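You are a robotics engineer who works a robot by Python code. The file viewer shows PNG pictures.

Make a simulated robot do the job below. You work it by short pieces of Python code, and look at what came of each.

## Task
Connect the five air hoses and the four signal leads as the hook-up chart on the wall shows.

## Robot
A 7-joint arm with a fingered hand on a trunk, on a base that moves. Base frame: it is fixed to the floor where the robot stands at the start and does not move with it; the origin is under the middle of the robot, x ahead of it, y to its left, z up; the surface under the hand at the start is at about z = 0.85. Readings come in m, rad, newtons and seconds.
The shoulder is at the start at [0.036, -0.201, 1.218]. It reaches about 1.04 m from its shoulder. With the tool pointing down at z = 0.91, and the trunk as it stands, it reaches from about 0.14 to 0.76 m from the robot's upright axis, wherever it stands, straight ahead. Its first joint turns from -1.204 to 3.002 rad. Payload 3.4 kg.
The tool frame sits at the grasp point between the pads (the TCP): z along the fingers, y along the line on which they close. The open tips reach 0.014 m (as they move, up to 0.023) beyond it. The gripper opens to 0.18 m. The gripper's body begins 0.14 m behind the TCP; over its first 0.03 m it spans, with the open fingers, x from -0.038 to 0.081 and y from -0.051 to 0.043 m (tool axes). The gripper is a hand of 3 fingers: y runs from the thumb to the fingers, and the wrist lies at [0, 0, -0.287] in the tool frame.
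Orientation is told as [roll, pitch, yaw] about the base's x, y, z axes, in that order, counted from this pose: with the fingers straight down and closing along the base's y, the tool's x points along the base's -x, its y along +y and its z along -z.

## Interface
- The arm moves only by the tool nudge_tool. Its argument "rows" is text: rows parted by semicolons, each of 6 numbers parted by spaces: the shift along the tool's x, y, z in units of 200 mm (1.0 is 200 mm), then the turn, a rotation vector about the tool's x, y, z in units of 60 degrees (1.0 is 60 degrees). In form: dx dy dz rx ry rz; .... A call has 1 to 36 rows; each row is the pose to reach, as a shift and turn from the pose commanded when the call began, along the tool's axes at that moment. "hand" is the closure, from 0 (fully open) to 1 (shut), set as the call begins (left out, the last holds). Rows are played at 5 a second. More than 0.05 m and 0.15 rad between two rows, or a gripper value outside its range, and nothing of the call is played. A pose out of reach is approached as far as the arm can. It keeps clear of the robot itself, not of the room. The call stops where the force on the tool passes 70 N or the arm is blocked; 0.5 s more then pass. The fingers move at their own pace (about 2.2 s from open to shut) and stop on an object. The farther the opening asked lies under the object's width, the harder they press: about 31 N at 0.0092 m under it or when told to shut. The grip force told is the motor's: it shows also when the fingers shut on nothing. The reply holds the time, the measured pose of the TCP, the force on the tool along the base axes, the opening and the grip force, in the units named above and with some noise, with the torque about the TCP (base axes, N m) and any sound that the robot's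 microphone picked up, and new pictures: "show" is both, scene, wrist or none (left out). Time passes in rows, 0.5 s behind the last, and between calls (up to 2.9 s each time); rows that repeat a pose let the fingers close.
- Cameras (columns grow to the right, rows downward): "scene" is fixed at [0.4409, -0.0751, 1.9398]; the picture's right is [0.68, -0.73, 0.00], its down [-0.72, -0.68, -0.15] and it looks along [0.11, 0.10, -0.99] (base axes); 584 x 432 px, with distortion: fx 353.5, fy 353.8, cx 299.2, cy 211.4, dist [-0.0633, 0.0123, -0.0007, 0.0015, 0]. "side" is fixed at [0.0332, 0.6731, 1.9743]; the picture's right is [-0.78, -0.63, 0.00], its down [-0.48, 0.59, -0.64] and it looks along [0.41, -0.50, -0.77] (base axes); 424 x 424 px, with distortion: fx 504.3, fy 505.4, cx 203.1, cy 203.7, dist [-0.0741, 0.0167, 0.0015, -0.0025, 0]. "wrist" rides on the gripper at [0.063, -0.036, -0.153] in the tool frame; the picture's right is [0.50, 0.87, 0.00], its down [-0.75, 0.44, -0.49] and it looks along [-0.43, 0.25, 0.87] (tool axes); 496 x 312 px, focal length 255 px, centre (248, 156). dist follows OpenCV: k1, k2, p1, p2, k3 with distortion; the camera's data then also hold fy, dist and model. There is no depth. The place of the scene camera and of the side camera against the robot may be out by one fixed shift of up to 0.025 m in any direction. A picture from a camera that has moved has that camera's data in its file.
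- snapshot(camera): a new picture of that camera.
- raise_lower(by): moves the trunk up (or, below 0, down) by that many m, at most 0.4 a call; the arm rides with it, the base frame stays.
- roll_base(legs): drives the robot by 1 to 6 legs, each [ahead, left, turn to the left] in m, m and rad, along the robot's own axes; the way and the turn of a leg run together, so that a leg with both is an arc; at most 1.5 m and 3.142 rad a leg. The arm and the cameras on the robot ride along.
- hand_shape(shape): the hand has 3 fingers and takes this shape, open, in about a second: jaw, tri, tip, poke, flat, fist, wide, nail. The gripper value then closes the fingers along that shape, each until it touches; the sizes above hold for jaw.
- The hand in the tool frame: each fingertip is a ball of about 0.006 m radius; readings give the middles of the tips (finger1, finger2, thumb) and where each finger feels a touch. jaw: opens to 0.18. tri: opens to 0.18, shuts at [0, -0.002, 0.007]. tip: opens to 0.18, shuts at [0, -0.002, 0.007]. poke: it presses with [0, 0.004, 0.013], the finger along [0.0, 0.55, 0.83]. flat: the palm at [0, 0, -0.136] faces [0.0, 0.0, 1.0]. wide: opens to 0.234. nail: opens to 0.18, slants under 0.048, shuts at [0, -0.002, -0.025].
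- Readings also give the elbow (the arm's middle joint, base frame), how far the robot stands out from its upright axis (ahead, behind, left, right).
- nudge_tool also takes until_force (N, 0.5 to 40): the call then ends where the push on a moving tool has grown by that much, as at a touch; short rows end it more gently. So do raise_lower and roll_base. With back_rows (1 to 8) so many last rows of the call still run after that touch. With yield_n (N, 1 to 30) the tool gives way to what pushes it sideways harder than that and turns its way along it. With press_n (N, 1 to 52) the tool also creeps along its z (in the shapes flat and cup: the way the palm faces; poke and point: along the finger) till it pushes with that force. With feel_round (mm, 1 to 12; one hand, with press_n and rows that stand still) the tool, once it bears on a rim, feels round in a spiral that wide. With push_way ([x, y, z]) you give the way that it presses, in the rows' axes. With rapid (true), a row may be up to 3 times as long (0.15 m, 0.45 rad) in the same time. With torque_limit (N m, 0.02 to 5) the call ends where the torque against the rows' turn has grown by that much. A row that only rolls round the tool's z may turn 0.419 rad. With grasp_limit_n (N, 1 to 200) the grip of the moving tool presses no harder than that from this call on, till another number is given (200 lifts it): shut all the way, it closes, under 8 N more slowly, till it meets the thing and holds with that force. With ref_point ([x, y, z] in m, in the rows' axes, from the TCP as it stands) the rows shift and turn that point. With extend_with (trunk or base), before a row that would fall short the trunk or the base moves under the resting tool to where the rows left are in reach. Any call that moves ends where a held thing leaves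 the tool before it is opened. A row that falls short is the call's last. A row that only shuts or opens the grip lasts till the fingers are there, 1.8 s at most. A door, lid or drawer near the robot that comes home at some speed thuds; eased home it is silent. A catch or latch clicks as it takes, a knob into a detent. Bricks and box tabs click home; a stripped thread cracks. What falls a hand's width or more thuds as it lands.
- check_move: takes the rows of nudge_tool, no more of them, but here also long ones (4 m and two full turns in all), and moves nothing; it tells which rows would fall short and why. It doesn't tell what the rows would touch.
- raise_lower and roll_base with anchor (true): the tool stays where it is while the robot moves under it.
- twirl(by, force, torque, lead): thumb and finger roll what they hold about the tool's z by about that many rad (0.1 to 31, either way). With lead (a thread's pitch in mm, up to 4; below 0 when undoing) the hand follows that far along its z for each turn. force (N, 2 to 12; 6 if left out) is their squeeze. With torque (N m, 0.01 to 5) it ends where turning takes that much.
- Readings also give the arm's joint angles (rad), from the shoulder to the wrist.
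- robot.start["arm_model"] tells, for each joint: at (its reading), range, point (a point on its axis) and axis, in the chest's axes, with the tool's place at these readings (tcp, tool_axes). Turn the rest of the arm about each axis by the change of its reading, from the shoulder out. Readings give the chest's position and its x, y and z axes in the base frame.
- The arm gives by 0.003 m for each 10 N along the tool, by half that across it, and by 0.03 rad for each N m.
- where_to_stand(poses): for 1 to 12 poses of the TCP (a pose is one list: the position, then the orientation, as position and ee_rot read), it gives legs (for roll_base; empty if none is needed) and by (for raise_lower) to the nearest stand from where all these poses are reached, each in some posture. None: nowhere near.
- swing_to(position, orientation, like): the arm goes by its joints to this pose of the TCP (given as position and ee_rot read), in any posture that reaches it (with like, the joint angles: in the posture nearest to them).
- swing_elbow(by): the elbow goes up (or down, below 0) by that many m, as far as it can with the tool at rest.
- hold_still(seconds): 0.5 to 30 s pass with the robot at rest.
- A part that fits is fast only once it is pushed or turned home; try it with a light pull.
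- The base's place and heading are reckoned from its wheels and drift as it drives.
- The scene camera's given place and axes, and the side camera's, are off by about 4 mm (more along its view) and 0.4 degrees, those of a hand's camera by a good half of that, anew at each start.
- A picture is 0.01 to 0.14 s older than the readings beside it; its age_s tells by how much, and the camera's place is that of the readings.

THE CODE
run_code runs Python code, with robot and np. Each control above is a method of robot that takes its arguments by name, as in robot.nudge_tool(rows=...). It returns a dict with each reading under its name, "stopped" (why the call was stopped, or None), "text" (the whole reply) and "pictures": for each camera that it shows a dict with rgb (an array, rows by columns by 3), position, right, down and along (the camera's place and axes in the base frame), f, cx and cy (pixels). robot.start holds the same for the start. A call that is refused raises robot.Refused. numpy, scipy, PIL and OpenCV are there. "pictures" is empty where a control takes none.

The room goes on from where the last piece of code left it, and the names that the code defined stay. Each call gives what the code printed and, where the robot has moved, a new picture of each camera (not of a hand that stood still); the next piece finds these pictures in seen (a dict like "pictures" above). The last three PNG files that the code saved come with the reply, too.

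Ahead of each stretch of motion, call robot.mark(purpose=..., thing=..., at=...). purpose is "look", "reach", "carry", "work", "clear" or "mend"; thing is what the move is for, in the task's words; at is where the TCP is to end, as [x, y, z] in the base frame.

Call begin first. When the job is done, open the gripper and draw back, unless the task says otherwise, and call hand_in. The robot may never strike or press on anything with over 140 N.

Request:
begin()

```text
The code runs in /workdir/runs/start0.
time: 0.0
position: [0.3806, -0.3618, 1.131]
ee_rot: [0.001, 0.002, 0.0]
force: [-0.2, -0.3, -0.9]
torque: [0.04, -0.03, -0.02]
width: 0.18
gripper_force: 0.1
shape: jaw
fingertips: [[0.0829, 0.0482, 0.0065], [-0.083, 0.0472, 0.0072], [0.0002, -0.0958, 0.007]]
joint angles: [0.049, 2.087, 0.194, 1.937, -1.028, 1.548, 1.984]
elbow: [0.0674, -0.5317, 1.4155]
trunk travel left (down, up): [-0.325, 0.217]
robot x, y, heading: [-0.0019, -0.0023, 0.003]
stands out: [0.473, 0.256, 0.237, 0.624]
chest position: [0.017, -0.0067, 1.2188]
chest axes: [[0.9985, 0.0003, -0.054], [0.0, 1.0, 0.0055], [0.054, -0.0055, 0.9985]]
at 0 s; pictures: scene, wrist, side
```

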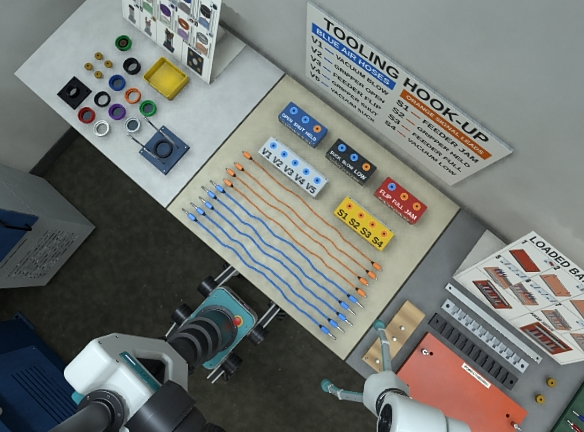

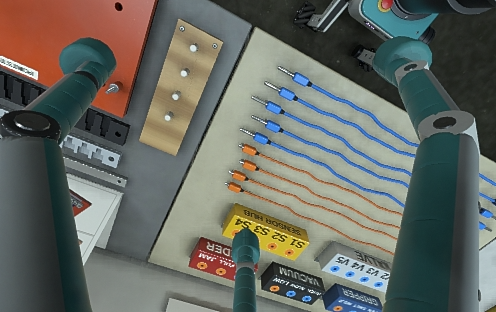

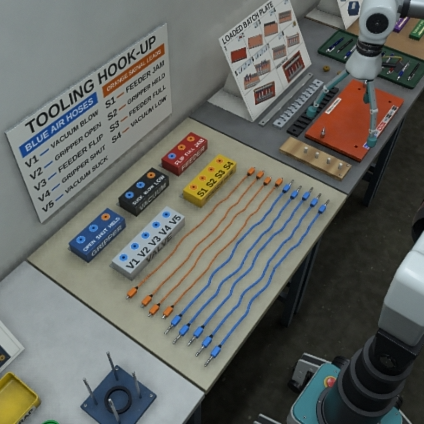

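```python
import cv2, os
from PIL import Image
print(robot.start.keys())
for k,v in robot.start.items():
    if k!='pictures': print(k, v)
for k,p in robot.start['pictures'].items():
    print(k,{a:(b if a!='rgb' else b.shape) for a,b in p.items()})
def crop(p,x0,y0,x1,y1,s,name):
    im=p['rgb'] if isinstance(p,dict) else p
    c=im[y0:y1,x0:x1]
    c=cv2.resize(c,None,fx=s,fy=s,interpolation=cv2.INTER_CUBIC)
    Image.fromarray(c).save(name)
P=robot.start['pictures']
crop(P['scene'],290,0,530,200,5,'a.png')
crop(P['scene'],170,90,440,360,4,'b.png')
crop(P['side'],0,10,340,380,3,'c.png')
```

```text
dict_keys(['stopped', 'text', 'time', 'position', 'ee_rot', 'force', 'torque', 'width', 'gripper_force', 'shape', 'fingertips', 'joint angles', 'elbow', 'trunk travel left (down, up)', 'robot x, y, heading', 'stands out', 'chest position', 'chest axes', 'pictures', 'arm_model'])
stopped None
text time: 0.0
position: [0.3806, -0.3618, 1.131]
ee_rot: [0.001, 0.002, 0.0]
force: [-0.2, -0.3, -0.9]
torque: [0.04, -0.03, -0.02]
width: 0.18
gripper_force: 0.1
shape: jaw
fingertips: [[0.0829, 0.0482, 0.0065], [-0.083, 0.0472, 0.0072], [0.0002, -0.0958, 0.007]]
joint angles: [0.049, 2.087, 0.194, 1.937, -1.028, 1.548, 1.984]
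elbow: [0.0674, -0.5317, 1.4155]
trunk travel left (down, up): [-0.325, 0.217]
robot x, y, heading: [-0.0019, -0.0023, 0.003]
stands out: [0.473, 0.256, 0.237, 0.624]
chest position: [0.017, -0.0067, 1.2188]
chest axes: [[0.9985, 0.0003, -0.054], [0.0, 1.0, 0.0055], [0.054, -0.0055, 0.9985]]
time 0.0
position [0.3806, -0.3618, 1.131]
ee_rot [0.001, 0.002, 0.0]
force [-0.2, -0.3, -0.9]
torque [0.04, -0.03, -0.02]
width 0.18
gripper_force 0.1
shape jaw
fingertips [[0.0829, 0.0482, 0.0065], [-0.083, 0.0472, 0.0072], [0.0002, -0.0958, 0.007]]
joint angles [0.049, 2.087, 0.194, 1.937, -1.028, 1.548, 1.984]
elbow [0.0674, -0.5317, 1.4155]
trunk travel left (down, up) [-0.325, 0.217]
robot x, y, heading [-0.0019, -0.0023, 0.003]
stands out [0.473, 0.256, 0.237, 0.624]
chest position [0.017, -0.0067, 1.2188]
chest axes [[0.9985, 0.0003, -0.054], [0.0, 1.0, 0.0055], [0.054, -0.0055, 0.9985]]
arm_model {'at': [0.04852, 2.08829, 0.19391, 1.93732, -1.02765, 1.54758, 1.98426], 'range': [[-1.15192, 2.96706], [-0.40143, 2.56563], [-2.56563, 2.56563], [0.03491, 2.51327], [-2.86234, 2.86234], [-2.00713, 2.00713], [-3.00197, 3.00197]], 'point': [[0.0178, -0.1193, 0.0012], [0.0177, -0.1943, 0.0016], [0.0148, -0.2943, 0.0592], [0.0393, -0.5245, 0.2005], [0.1538, -0.5039, 0.2205], [0.3486, -0.3464, 0.224], [0.3516, -0.3469, 0.1691]], 'axis': [[-0.0003, -1.0, 0.0055], [-0.9987, 0.0, -0.0503], [-0.0251, -0.8663, 0.4988], [-0.2352, 0.4901, 0.8393], [0.9161, 0.4004, 0.0229], [-0.3996, 0.9161, -0.0312], [0.0547, -0.0101, -0.9985]], 'slides': [False, False, False, False, False, False, False], 'tcp': [0.3643, -0.3493, -0.0628], 'tool_axes': [[-0.9985, 0.0012, -0.0547], [0.0018, 0.9999, -0.01], [0.0547, -0.0101, -0.9985]]}
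scene {'position': array([ 0.4409, -0.0751,  1.9398]), 'right': array([ 0.6831, -0.7303,  0.    ]), 'down': array([-0.7218, -0.6752, -0.1522]), 'along': array([ 0.1112,  0.104 , -0.9883]), 'f': 353.5, 'cx': 299.2, 'cy': 211.4, 'fy': 353.8, 'dist': array([-0.0633,  0.0123, -0.0007,  0.0015,  0.    ]), 'model': 'radial', 'age_s': 0.016, 'rgb': (432, 584, 3)}
wrist {'position': array([ 0.3166, -0.3973,  1.2833]), 'right': array([-0.4988,  0.8667, -0.001 ]), 'down': array([0.7548, 0.4349, 0.4911]), 'along': array([ 0.4261,  0.2443, -0.8711]), 'f': 254.9, 'cx': 248.0, 'cy': 156.0, 'age_s': 0.022, 'rgb': (312, 496, 3)}
side {'position': array([0.0332, 0.6731, 1.9743]), 'right': array([-0.7766, -0.63  ,  0.    ]), 'down': array([-0.4822,  0.5943, -0.6436]), 'along': array([ 0.4055, -0.4998, -0.7653]), 'f': 504.3, 'cx': 203.1, 'cy': 203.7, 'fy': 505.4, 'dist': array([-0.0741,  0.0167,  0.0015, -0.0025,  0.    ]), 'model': 'radial', 'age_s': 0.046, 'rgb': (424, 424, 3)}
at 0 s; pictures: a.png, b.png, c.png
```

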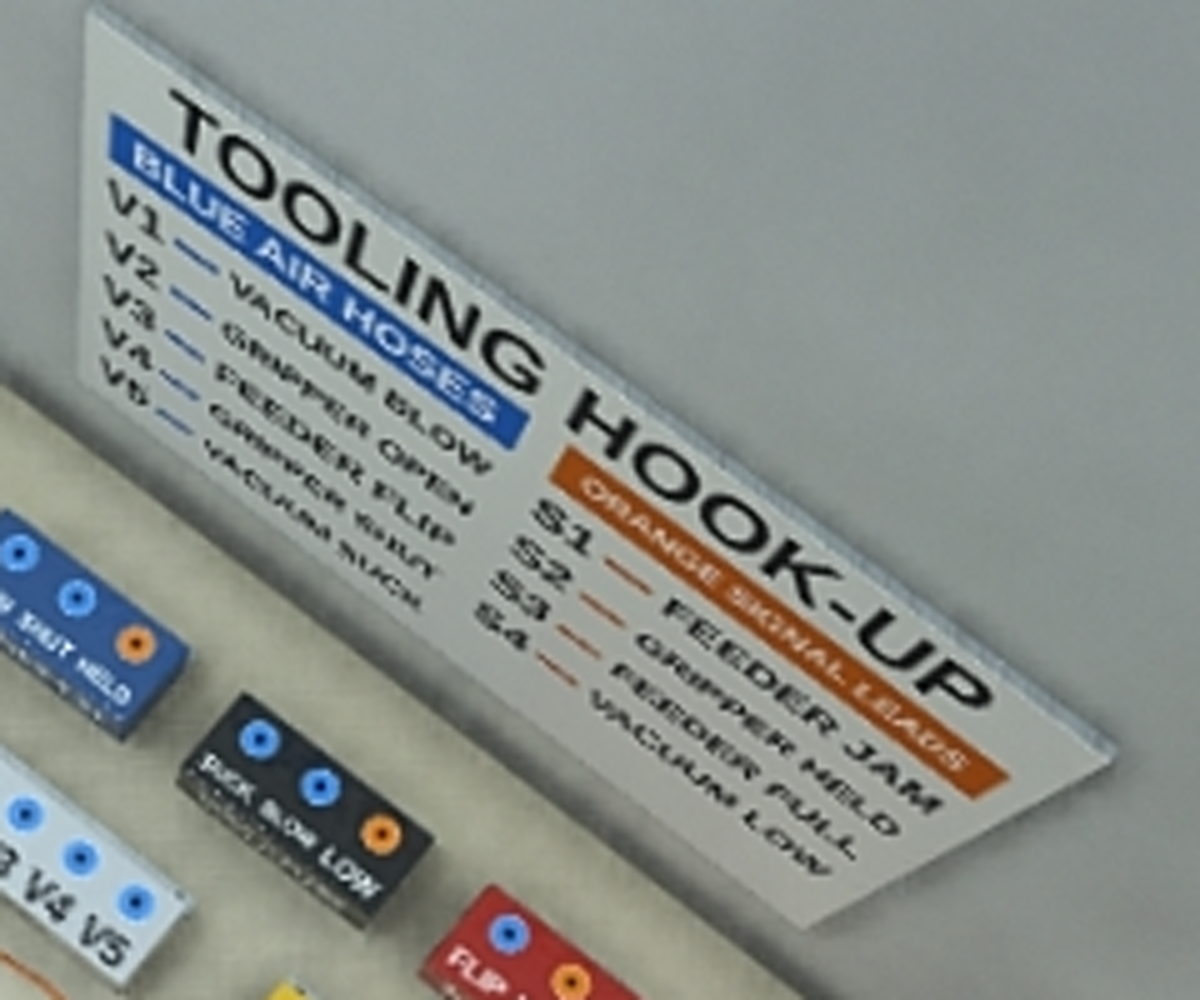

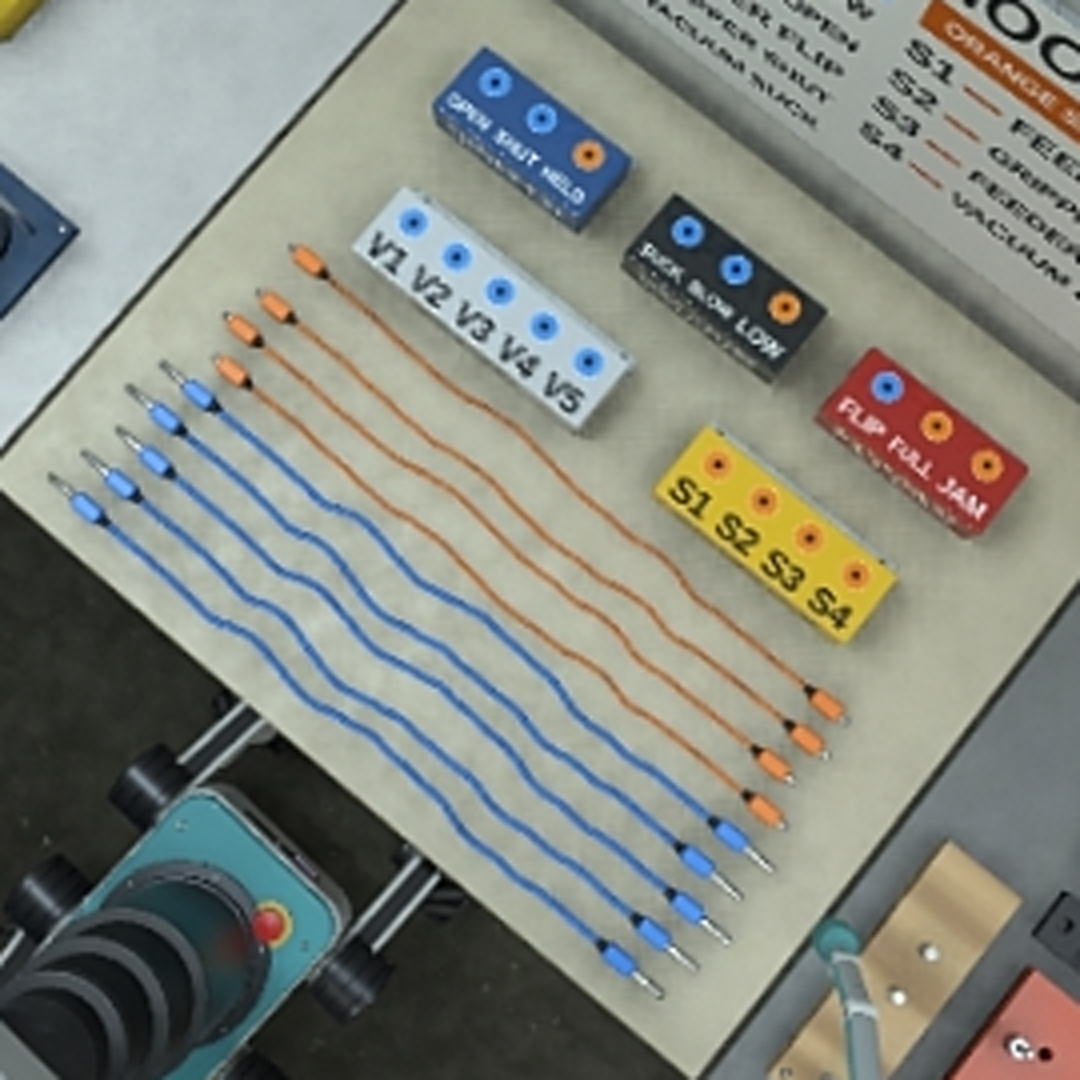

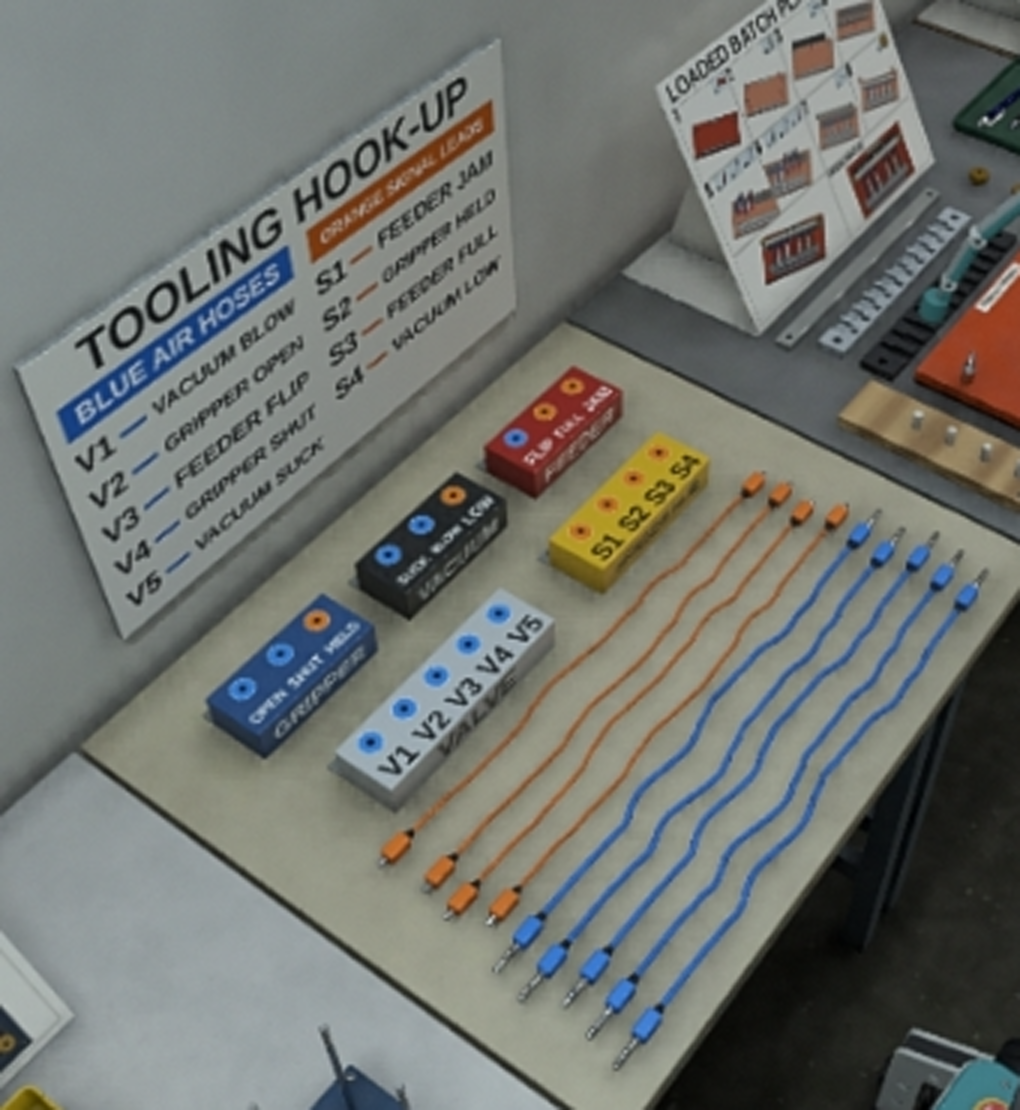

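```python
def avg(cam,n=6):
    ps=[robot.snapshot(camera=cam)['pictures'][cam] for _ in range(n)]
    p=dict(ps[-1]); p['rgb']=np.mean([q['rgb'].astype(float) for q in ps],0).round().astype(np.uint8)
    for k in ('position','right','down','along'): p[k]=np.mean([q[k] for q in ps],0)
    return p
def K(p): return np.array([[p['f'],0,p['cx']],[0,p.get('fy',p['f']),p['cy']],[0,0,1.]])
def Rm(p): return np.array([p['right'],p['down'],p['along']])
def proj(p,X):
    X=np.asarray(X,float); sh=X.shape[:-1]
    c=(X.reshape(-1,3)-p['position'])@Rm(p).T
    x=c[:,0]/c[:,2]; y=c[:,1]/c[:,2]
    if 'dist' in p:
        k1,k2,p1,p2,k3=p['dist']; r2=x*x+y*y; g=1+k1*r2+k2*r2**2+k3*r2**3
        x,y=x*g+2*p1*x*y+p2*(r2+2*x*x), y*g+p1*(r2+2*y*y)+2*p2*x*y
    return np.stack([p['f']*x+p['cx'],p.get('fy',p['f'])*y+p['cy']],-1).reshape(sh+(2,))
def ray(p,uv):
    n=cv2.undistortPoints(np.array([[uv]],float),K(p),np.array(p.get('dist',np.zeros(5)),float))[0,0]
    d=np.array([n[0],n[1],1])@Rm(p); return d/np.linalg.norm(d)
def onz(p,uv,z):
    d=ray(p,uv); return p['position']+d*(z-p['position'][2])/d[2]
def tri(obs):
    A=np.zeros((3,3));b=np.zeros(3)
    for p,uv in obs:
        d=ray(p,uv);M=np.eye(3)-np.outer(d,d);A+=M;b+=M@p['position']
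    X=np.linalg.solve(A,b); return X,[proj(p,X)-uv for p,uv in obs]
def rect(p,z,x0,x1,y0,y1,res=0.0007,name=None,grid=0.05):
    # up=+x, left=+y
    xs=np.arange(x1,x0,-res); ys=np.arange(y1,y0,-res)
    X=np.stack(list(np.meshgrid(xs,ys,indexing='ij'))+[np.full((len(xs),len(ys)),z)],-1)
    uv=proj(p,X).astype(np.float32)
    im=cv2.remap(p['rgb'],uv[...,0],uv[...,1],cv2.INTER_CUBIC)
    if name:
        o=im.copy()
        if grid:
            for x in np.arange(np.ceil(x0/grid)*grid,x1,grid):
                r=int(round((x1-x)/res)); cv2.line(o,(0,r),(14,r),(255,255,0),1); cv2.putText(o,'%.3f'%x,(16,r+4),0,0.4,(255,255,0),1)
            for y in np.arange(np.ceil(y0/grid)*grid,y1,grid):
                c=int(round((y1-y)/res)); cv2.line(o,(c,0),(c,14),(255,255,0),1); cv2.putText(o,'%.3f'%y,(c-18,26),0,0.4,(255,255,0),1)
        Image.fromarray(o).save(name)
    return im
SC=avg('scene',8); SD=avg('side',8); W0=avg('wrist',8)
rect(SC,0.85,0.2,0.9,-0.42,0.42,name='a.png');rect(SD,0.85,0.2,0.9,-0.42,0.42,name='b.png');rect(W0,0.85,0.2,0.9,-0.42,0.42,name='c.png');
```

```text
at 0 s; pictures: a.png, b.png, c.png
```

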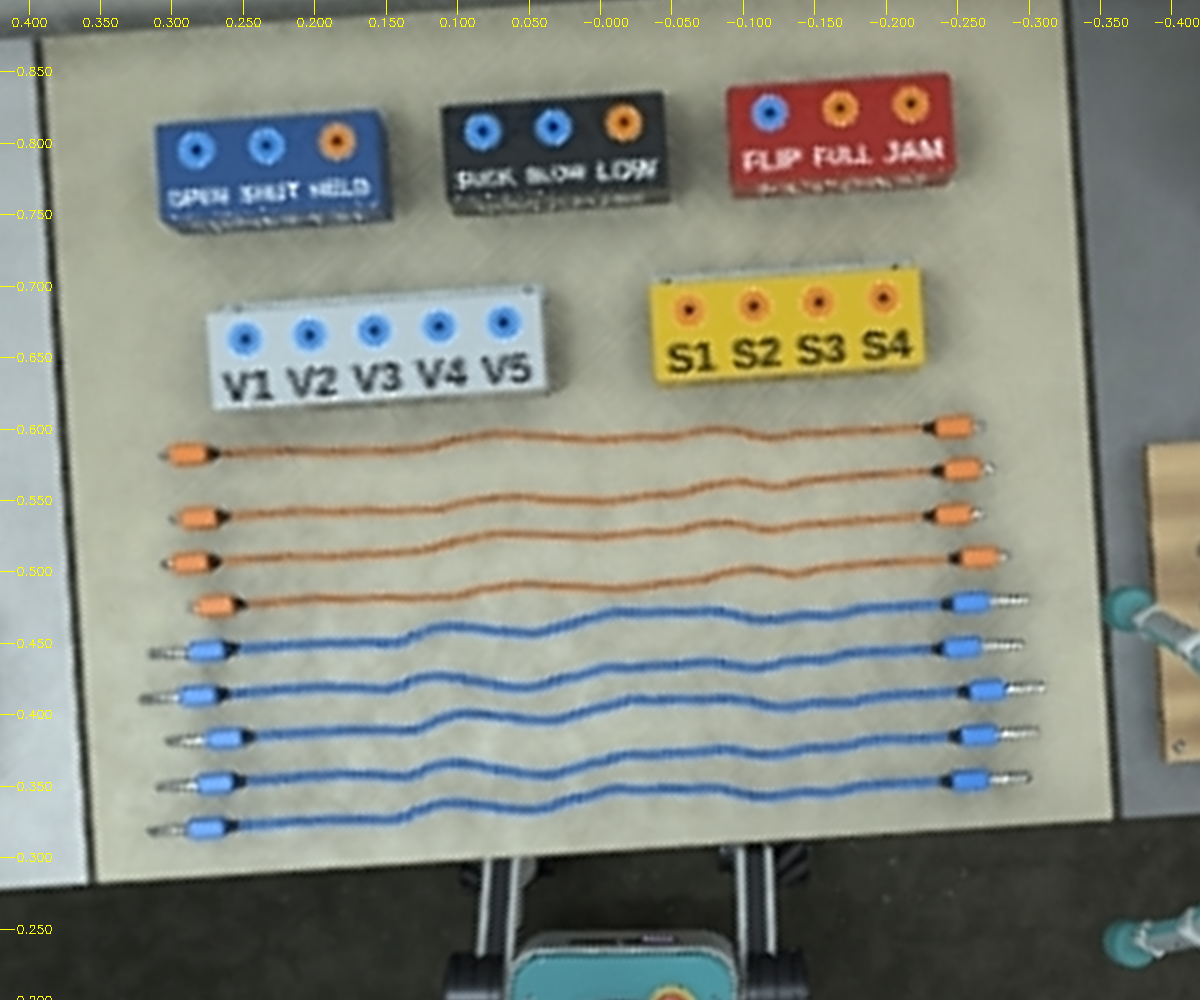

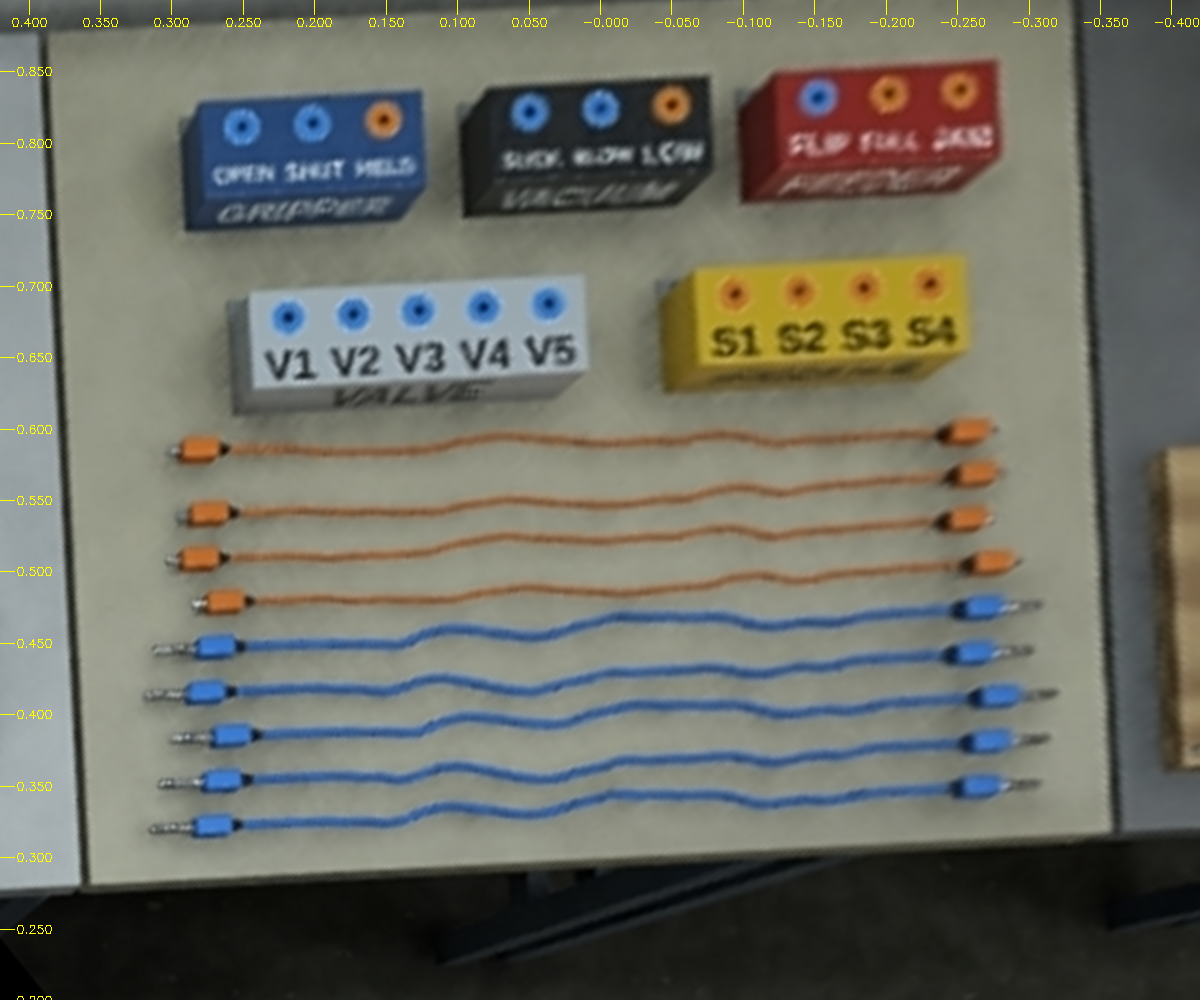

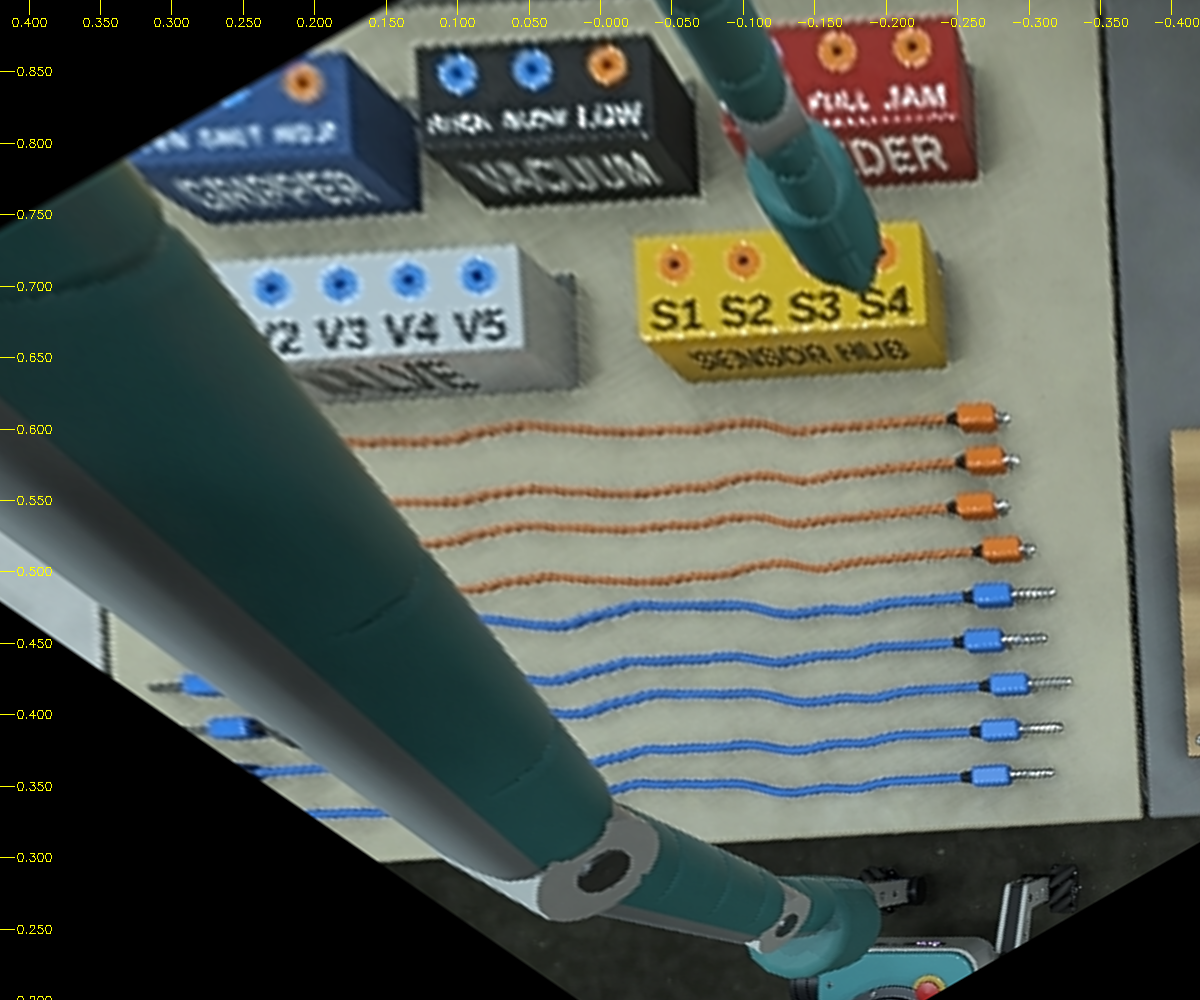

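```python
crop(W0,210,55,330,205,8,'a.png')
crop(W0,0,0,496,312,2.5,'b.png')
crop(SD,290,0,424,170,7,'c.png')
```

```text
at 0 s; pictures: a.png, b.png, c.png
```

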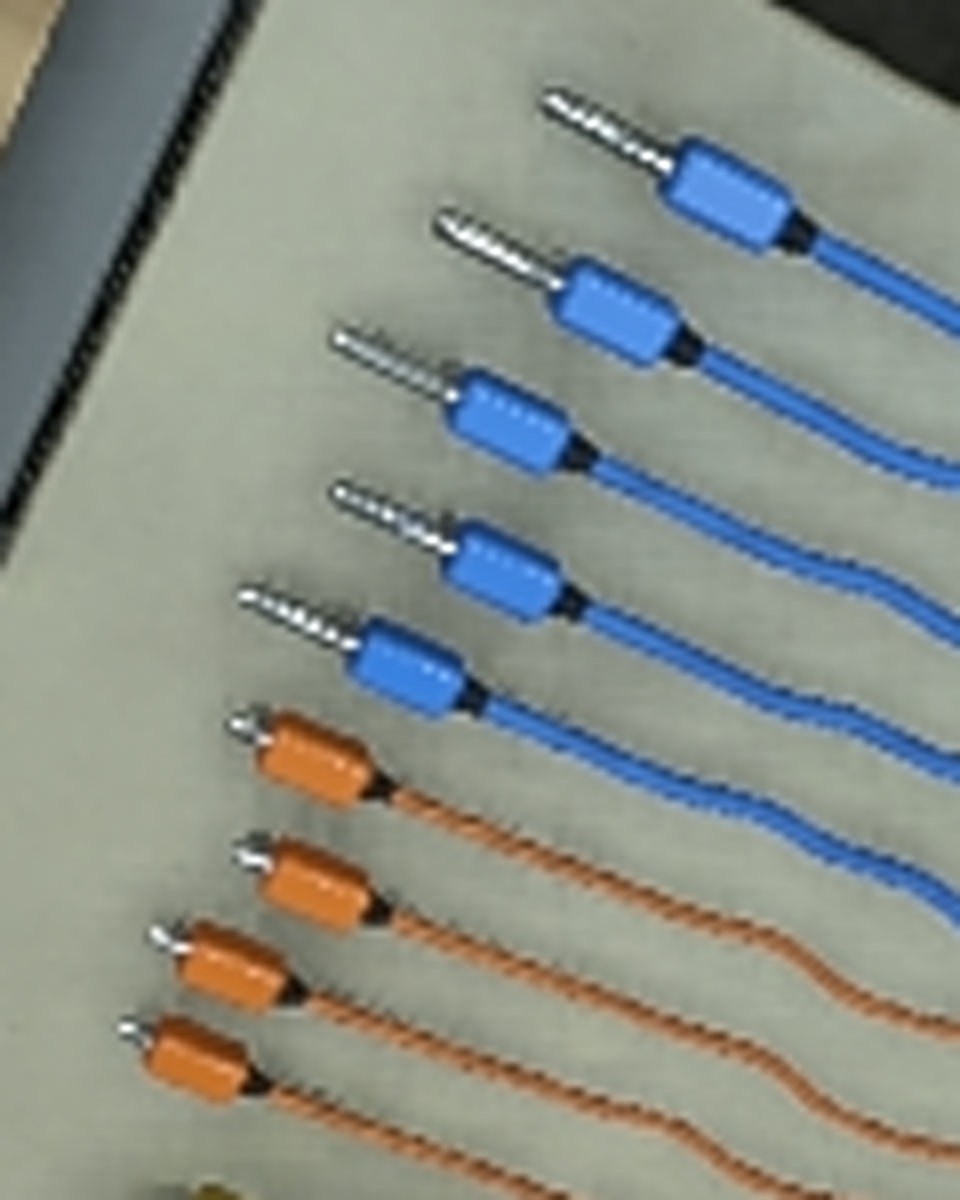

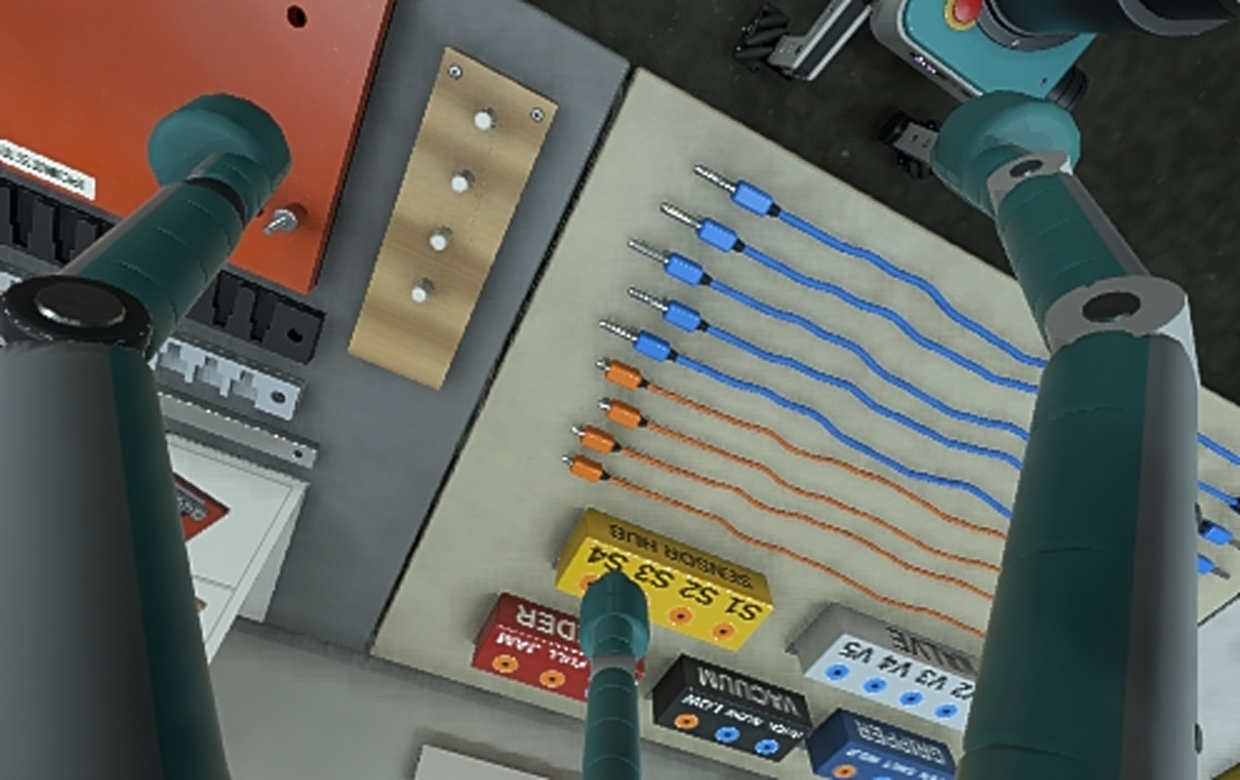

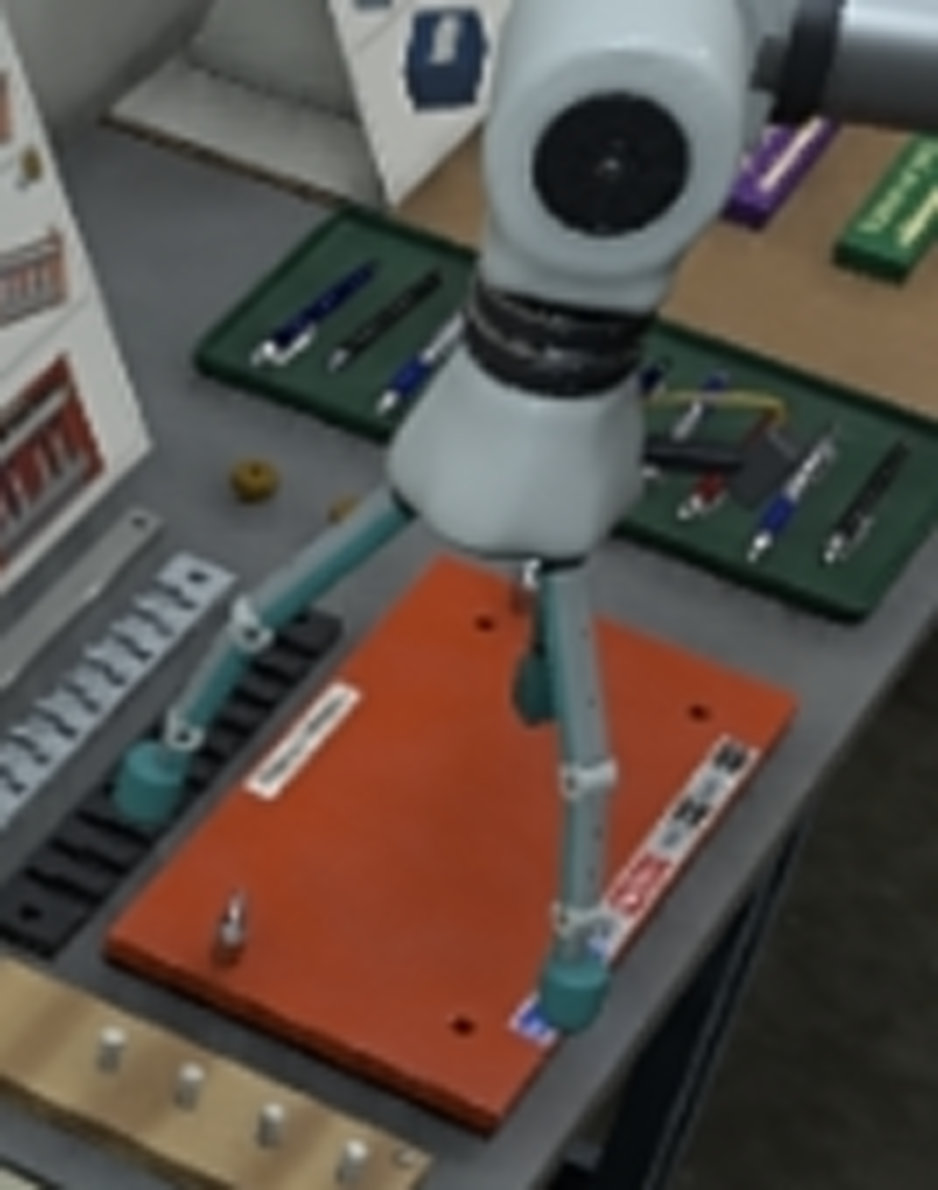

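```python
from scipy.spatial.transform import Rotation as Rot
from scipy.optimize import least_squares
R0=np.diag([-1.,1,-1])
def rpy2R(r): return Rot.from_euler('xyz',r).as_matrix()@R0
def R2rpy(R): return Rot.from_matrix(R@R0).as_euler('xyz')
def rv(v): return Rot.from_rotvec(v).as_matrix()
def px2xy(c,r,x1=0.9,y1=0.42,res=0.0007): return np.array([x1-r*res,y1-c*res,0.85])
names=['OPEN','SHUT','HELD','SUCK','BLOW','LOW','FLIP','FULL','JAM','V1','V2','V3','V4','V5','S1','S2','S3','S4']
a=[(196,150),(266,146),(337,141),(482,132),(553,127),(624,122),(769,113),(840,108),(911,104),(245,339),(310,334),(374,330),(439,326),(503,322),(689,310),(753,306),(818,302),(883,298)]
b=[(242,127),(313,123),(384,119),(529,112),(600,109),(671,105),(818,97),(889,93),(960,90),(288,317),(353,314),(418,310),(483,307),(549,303),(735,294),(800,291),(864,287),(930,284)]
c={'HELD':(303,82),'SUCK':(458,74),'BLOW':(532,70),'LOW':(607,65),'FULL':(837,51),'JAM':(912,47),'V2':(271,288),'V3':(340,284),'V4':(408,280),'V5':(478,276),'S1':(674,264),'S2':(743,260)}
OBS=[]
for n,u,v in zip(names,a,b):
    ua=proj(SC,px2xy(*u)); ub=proj(SD,px2xy(*v))
    OBS+= [('SC',n,ua),('SD',n,ub)]
    X,e=tri([(SC,ua),(SD,ub)])
    s=f'{n} {X.round(4)} {np.round(e,1).tolist()}'
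    if n in c:
        uc=proj(W0,px2xy(*c[n])); OBS.append(('W0',n,uc))
        X,e=tri([(SC,ua),(W0,uc)]); s+=f'  | {X.round(4)}'
    print(s)
AM=robot.start['arm_model']
def fk(q,cp=None,cR=None):
    cp=np.array(robot.start['chest position']) if cp is None else cp
    cR=np.array(robot.start['chest axes']).T if cR is None else cR
    R=np.eye(3);t=np.zeros(3);pts=[];axs=[]
    for i in range(7):
        p=np.array(AM['point'][i]);ax=np.array(AM['axis'][i]);ax=ax/np.linalg.norm(ax)
        pts.append(cp+cR@(R@p+t));axs.append(cR@R@ax)
        Ri=rv(ax*(q[i]-AM['at'][i])); t=t+R@(p-Ri@p); R=R@Ri
    return cp+cR@(R@np.array(AM['tcp'])+t), cR@R@np.array(AM['tool_axes']).T, np.array(pts),np.array(axs)
print(fk(AM['at'])[:3])
crop(SD,200,220,424,424,4,'a.png'); crop(SC,60,230,330,432,4,'b.png')
```

```text
OPEN [0.78   0.2678 0.8955] [[-0.0, 0.1], [-0.1, -0.1]]
SHUT [0.7823 0.2205 0.8964] [[-0.0, 0.1], [-0.2, -0.1]]
HELD [0.7854 0.1728 0.8961] [[-0.1, 0.2], [-0.3, -0.1]]  | [0.7996 0.1722 0.8784]
SUCK [0.791  0.0754 0.8957] [[-0.1, 0.4], [-0.5, -0.2]]  | [0.806  0.0727 0.8773]
BLOW [0.794  0.0276 0.8953] [[-0.2, 0.6], [-0.6, -0.2]]  | [0.8089 0.0242 0.8773]
LOW [ 0.7971 -0.0202  0.8951] [[-0.2, 0.7], [-0.7, -0.3]]  | [ 0.8121 -0.0247  0.8773]
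FLIP [ 0.802  -0.1176  0.8967] [[-0.3, 0.9], [-0.9, -0.3]]
FULL [ 0.8051 -0.1653  0.8965] [[-0.3, 1.0], [-1.0, -0.3]]  | [ 0.8212 -0.1738  0.8773]
JAM [ 0.8076 -0.2131  0.8963] [[-0.3, 1.1], [-1.1, -0.4]]  | [ 0.8233 -0.2227  0.8778]
V1 [0.6539 0.2358 0.8927] [[-0.0, 0.0], [-0.1, -0.0]]
V2 [0.6568 0.1919 0.8921] [[-0.1, 0.2], [-0.3, -0.1]]  | [0.6669 0.1924 0.8782]
V3 [0.6592 0.1486 0.893 ] [[-0.1, 0.3], [-0.4, -0.1]]  | [0.6699 0.1486 0.8774]
V4 [0.6617 0.1048 0.8927] [[-0.1, 0.4], [-0.5, -0.2]]  | [0.6725 0.104  0.8775]
V5 [0.6637 0.0614 0.8944] [[-0.1, 0.5], [-0.6, -0.2]]  | [0.6759 0.06   0.8762]
S1 [ 0.6711 -0.0639  0.8936] [[-0.2, 0.8], [-0.9, -0.2]]  | [ 0.6838 -0.0681  0.8761]
S2 [ 0.6732 -0.1071  0.8941] [[-0.3, 0.9], [-1.0, -0.3]]  | [ 0.6867 -0.1125  0.8755]
S3 [ 0.6762 -0.1508  0.8934] [[-0.2, 0.9], [-0.9, -0.3]]
S4 [ 0.6784 -0.1946  0.8939] [[-0.3, 1.1], [-1.1, -0.3]]
(array([ 0.37736235, -0.35554531,  1.13450085]), array([[-9.9995605e-01,  1.2573000e-03,  6.9895000e-04],
       [ 1.2013000e-03,  9.9995554e-01, -4.5918400e-03],
       [-6.9235000e-04, -4.5827500e-03, -1.0000116e+00]]), array([[ 0.0348381 , -0.12600126,  1.21838085],
       [ 0.03475985, -0.20100349,  1.21837315],
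       [ 0.0349746 , -0.30132116,  1.27549335],
       [ 0.06706805, -0.53229096,  1.4139923 ],
       [ 0.1824763 , -0.51176661,  1.4278926 ],
       [ 0.3771731 , -0.35422742,  1.4217344 ],
       [ 0.377204  , -0.35442457,  1.366752  ]]))
at 0 s; pictures: a.png, b.png
```

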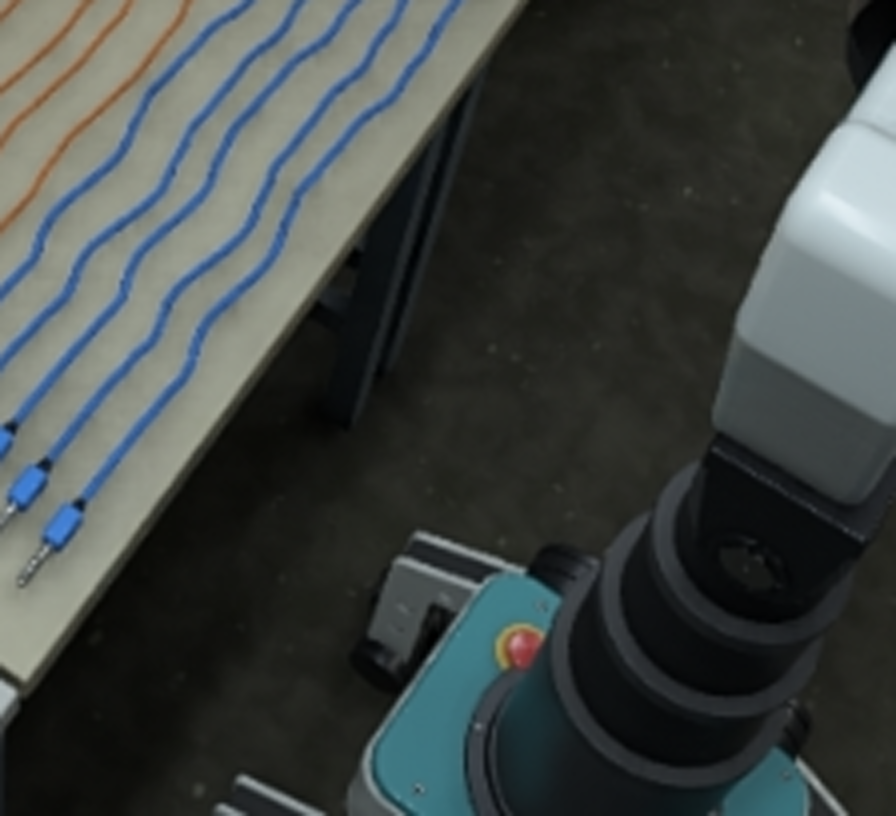

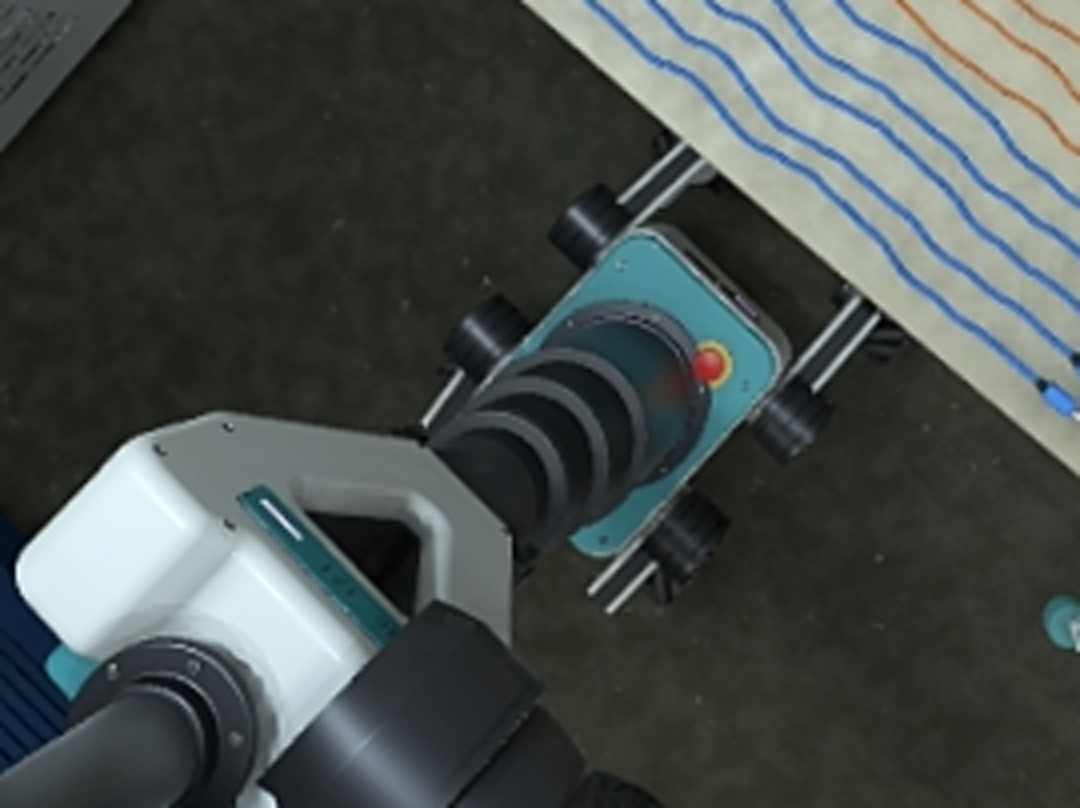

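```python
LIM=np.array(AM['range'])
CP0=np.array(robot.start['chest position']); CR0=np.array(robot.start['chest axes']).T
def ik(p,R,q0,cp=CP0,cR=CR0,it=60,mid=0.02):
    q=np.array(q0,float); c=LIM.mean(1); h=(LIM[:,1]-LIM[:,0])/2
    for k in range(it):
        t,Rt,pts,axs=fk(q,cp,cR)
        e=np.r_[p-t,0.3*Rot.from_matrix(R@Rt.T).as_rotvec()]
        J=np.vstack([np.cross(axs,t-pts).T,0.3*axs.T])
        Ji=J.T@np.linalg.inv(J@J.T+1e-4*np.eye(6))
        u=(q-c)/h
        dq=Ji@e+(np.eye(7)-Ji@J)@(-u**5/h)*mid*10*(k<it-8)
        n=np.abs(dq).max()
        q=np.clip(q+dq*min(1,0.3/max(n,1e-9)),LIM[:,0],LIM[:,1])
    return q,np.linalg.norm(e),np.minimum(q-LIM[:,0],LIM[:,1]-q).min(),pts[3]
def Rtilt(head,tilt):
    # tool z leans toward heading 'head' (rad) by 'tilt'; thumb on the heading side (upper side)
    d=np.array([np.cos(head),np.sin(head),0]);u=np.array([0,0,1.])
    z=d*np.sin(tilt)-u*np.cos(tilt); y=-(d*np.cos(tilt)+u*np.sin(tilt))
    return np.stack([np.cross(y,z),y,z],1)
D=np.radians
def Rins(head,tilt): # tool z leans toward head, thumb on the lower side
    return Rtilt(head+np.pi,-tilt)
poses={'Rn':([.35,-.27,.86],Rtilt(D(-88),D(40))),'Rf':([.61,-.26,.86],Rtilt(D(-88),D(40))),
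'Ln':([.33,.27,.86],Rtilt(D(92),D(40))),'Lf':([.59,.28,.86],Rtilt(D(92),D(40))),
'OPEN':([.79,.27,.91],Rins(0,D(35))),'JAM':([.82,-.22,.91],Rins(0,D(35))),'V1':([.66,.24,.91],Rins(0,D(35))),'S4':([.68,-.2,.91],Rins(0,D(35))),
'OPENv':([.79,.27,.93],Rins(0,0)),'JAMv':([.82,-.22,.93],Rins(0,0))}
for off in [(0,0,0),(0.08,0.1,0),(0.08,0.2,0),(0.08,0.2,0.1),(0.08,0.3,0.0)]:
    print(off)
    for n,(p,R) in poses.items():
        best=None
        for q7 in (2,0,-2):
            q0=np.array(AM['at']);q0[6]=q7
            r=ik(np.array(p),R,q0,CP0+off)
            if best is None or (r[1]*100-r[2])<(best[1]*100-best[2]): best=r
        print('  ',n,best[0].round(2),round(best[1],3),round(best[2],2),best[3].round(2))
```

```text
(0, 0, 0)
   Rn [-1.15  2.57  0.82  2.13 -1.7   1.62  3.  ] 0.034 0.0 [ 0.36 -0.39  1.32]
   Rf [-1.15  2.57  0.88  1.33 -1.66  1.55  2.47] 0.153 0.0 [ 0.36 -0.39  1.32]
   Ln [-1.15  2.57  0.82  2.28  0.26 -0.42 -1.8 ] 0.275 0.0 [ 0.36 -0.39  1.32]
   Lf [-1.15  2.57  1.07  1.73  1.92 -0.36  2.82] 0.346 0.0 [ 0.36 -0.39  1.33]
   OPEN [-1.15  2.57  1.1   1.64  1.04 -1.17  2.  ] 0.55 0.0 [ 0.36 -0.39  1.33]
   JAM [-1.15  2.57  0.76  1.14 -1.4   0.59 -2.49] 0.063 0.0 [ 0.36 -0.39  1.32]
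   V1 [-1.15  2.57  1.12  1.93  0.99 -1.31  2.17] 0.45 0.0 [ 0.36 -0.39  1.33]
   S4 [-1.02  2.43  0.6   2.05  0.81 -0.76  1.72] 0.0 0.13 [ 0.31 -0.44  1.34]
   OPENv [-1.15  2.57  1.06  0.8  -1.01  1.25 -2.27] 0.592 0.0 [ 0.36 -0.39  1.32]
   JAMv [-1.15  2.57  0.64  0.32 -0.59  1.41 -3.  ] 0.258 0.0 [ 0.35 -0.39  1.31]
(0.08, 0.1, 0)
   Rn [-1.    2.57  0.41  2.4  -1.84  1.38 -3.  ] 0.017 0.0 [ 0.42 -0.3   1.36]
   Rf [-1.15  2.57  0.7   1.62 -1.72  1.46  2.53] 0.008 0.0 [ 0.44 -0.29  1.32]
   Ln [-1.15  2.57  0.67  2.51  0.02 -0.56 -1.73] 0.182 0.0 [ 0.44 -0.29  1.31]
   Lf [-1.15  2.57  0.95  1.98  1.68 -0.29  3.  ] 0.186 0.0 [ 0.44 -0.29  1.32]
   OPEN [-1.15  2.57  1.07  1.83  0.98 -1.18  1.99] 0.383 0.0 [ 0.44 -0.29  1.33]
   JAM [-1.03  2.38  0.59  1.43 -1.49  0.51 -2.48] 0.0 0.13 [ 0.38 -0.35  1.33]
   V1 [-1.15  2.57  1.08  2.16  0.92 -1.35  2.2 ] 0.3 0.0 [ 0.44 -0.29  1.33]
   S4 [-0.78  2.21  0.48  1.95 -1.98  0.64 -1.96] 0.0 0.36 [ 0.31 -0.4   1.36]
   OPENv [-1.15  2.57  1.1   0.99 -1.09  1.27 -2.26] 0.427 0.0 [ 0.44 -0.29  1.33]
   JAMv [-1.15  2.57  0.44  0.7  -0.57  1.25  3.  ] 0.098 0.0 [ 0.43 -0.3   1.31]
(0.08, 0.2, 0)
   Rn [-0.77  2.02  0.25  2.39 -2.12  1.57  2.78] 0.0 0.12 [ 0.26 -0.34  1.31]
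   Rf [-1.08  2.43  0.57  1.61 -1.78  1.35  2.39] 0.0 0.07 [ 0.4  -0.24  1.32]
   Ln [-1.15  2.57  0.4   2.51 -0.3  -0.39 -1.63] 0.047 0.0 [ 0.43 -0.2   1.31]
   Lf [-1.15  2.57  0.64  1.79 -0.2   0.33 -1.6 ] 0.08 0.0 [ 0.44 -0.19  1.31]
   OPEN [-1.15  2.57  1.01  1.86  0.96 -1.09  1.88] 0.257 0.0 [ 0.44 -0.19  1.32]
   JAM [-1.04  2.23  0.55  1.32 -1.24  0.48 -2.9 ] 0.0 0.1 [ 0.35 -0.3   1.31]
   V1 [-1.15  2.57  0.99  2.21  0.86 -1.26  2.1 ] 0.164 0.0 [ 0.44 -0.19  1.32]
   S4 [-0.61  2.07  0.22  1.82 -1.74  0.49 -2.39] 0.0 0.49 [ 0.26 -0.34  1.35]
   OPENv [-1.15  2.57  1.05  0.98 -1.07  1.28 -2.4 ] 0.331 0.0 [ 0.44 -0.19  1.32]
   JAMv [-1.15  2.57  0.19  0.5  -0.3   1.32  2.82] 0.112 0.0 [ 0.43 -0.21  1.31]
(0.08, 0.2, 0.1)
   Rn [ 0.29  1.32 -0.81  2.28 -2.58  1.87  2.43] 0.0 0.14 [ 0.16 -0.37  1.21]
   Rf [-1.15  2.57  0.41  1.48 -1.72  1.11  2.51] 0.062 0.0 [ 0.43 -0.2   1.41]
   Ln [-1.15  2.57  0.78  2.4  -2.83  0.45  1.04] 0.179 0.0 [ 0.44 -0.19  1.42]
   Lf [-1.15  2.57  0.49  1.95  1.4   0.14  3.  ] 0.177 0.0 [ 0.43 -0.2   1.41]
   OPEN [-1.15  2.57  0.84  1.84  0.77 -0.99  2.09] 0.328 0.0 [ 0.44 -0.19  1.42]
   JAM [-1.13  2.42  0.15  1.44  0.11 -0.03  2.3 ] 0.0 0.02 [ 0.4  -0.25  1.4 ]
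   V1 [-1.15  2.57  0.79  2.17  0.63 -1.18  2.3 ] 0.247 0.0 [ 0.44 -0.19  1.42]
   S4 [-0.92  2.16  0.32  1.76 -2.12  0.36 -1.98] 0.0 0.23 [ 0.31 -0.32  1.42]
   OPENv [-1.15  2.57  0.92  1.03 -1.04  1.09 -2.4 ] 0.369 0.0 [ 0.44 -0.19  1.42]
   JAMv [-1.15  2.57  0.08  0.59 -0.14  1.13  2.78] 0.182 0.0 [ 0.43 -0.21  1.4 ]
(0.08, 0.3, 0.0)
   Rn [ 0.09  1.84 -0.56  2.28 -2.25  1.48  2.39] 0.0 0.24 [ 0.14 -0.28  1.3 ]
   Rf [-1.01  2.31  0.42  1.52 -1.8   1.22  2.22] 0.0 0.15 [ 0.36 -0.18  1.33]
   Ln [-1.04  2.27  0.42  2.41 -1.66  0.15 -0.39] 0.0 0.1 [ 0.36 -0.19  1.31]
   Lf [-1.15  2.48  0.52  1.82 -0.16  0.43 -1.79] 0.004 0.0 [ 0.42 -0.13  1.3 ]
   OPEN [-1.15  2.57  0.92  1.89  0.94 -0.98  1.78] 0.13 0.0 [ 0.44 -0.09  1.32]
   JAM [-0.93  2.31  0.06  1.27 -0.16  0.29  2.46] 0.0 0.22 [ 0.35 -0.18  1.34]
   V1 [-1.15  2.57  0.84  2.29  0.76 -1.14  2.01] 0.02 0.0 [ 0.44 -0.09  1.32]
   S4 [-0.48  2.21 -0.34  1.78 -0.27  0.04  2.44] 0.0 0.35 [ 0.25 -0.22  1.39]
   OPENv [-1.15  2.57  1.    0.97 -1.05  1.29 -2.55] 0.24 0.0 [ 0.44 -0.09  1.32]
   JAMv [-1.15  2.57  0.44  0.03 -0.41  1.64  2.57] 0.26 0.0 [ 0.43 -0.1   1.31]
at 0 s; pictures: none, as the robot has not moved
```

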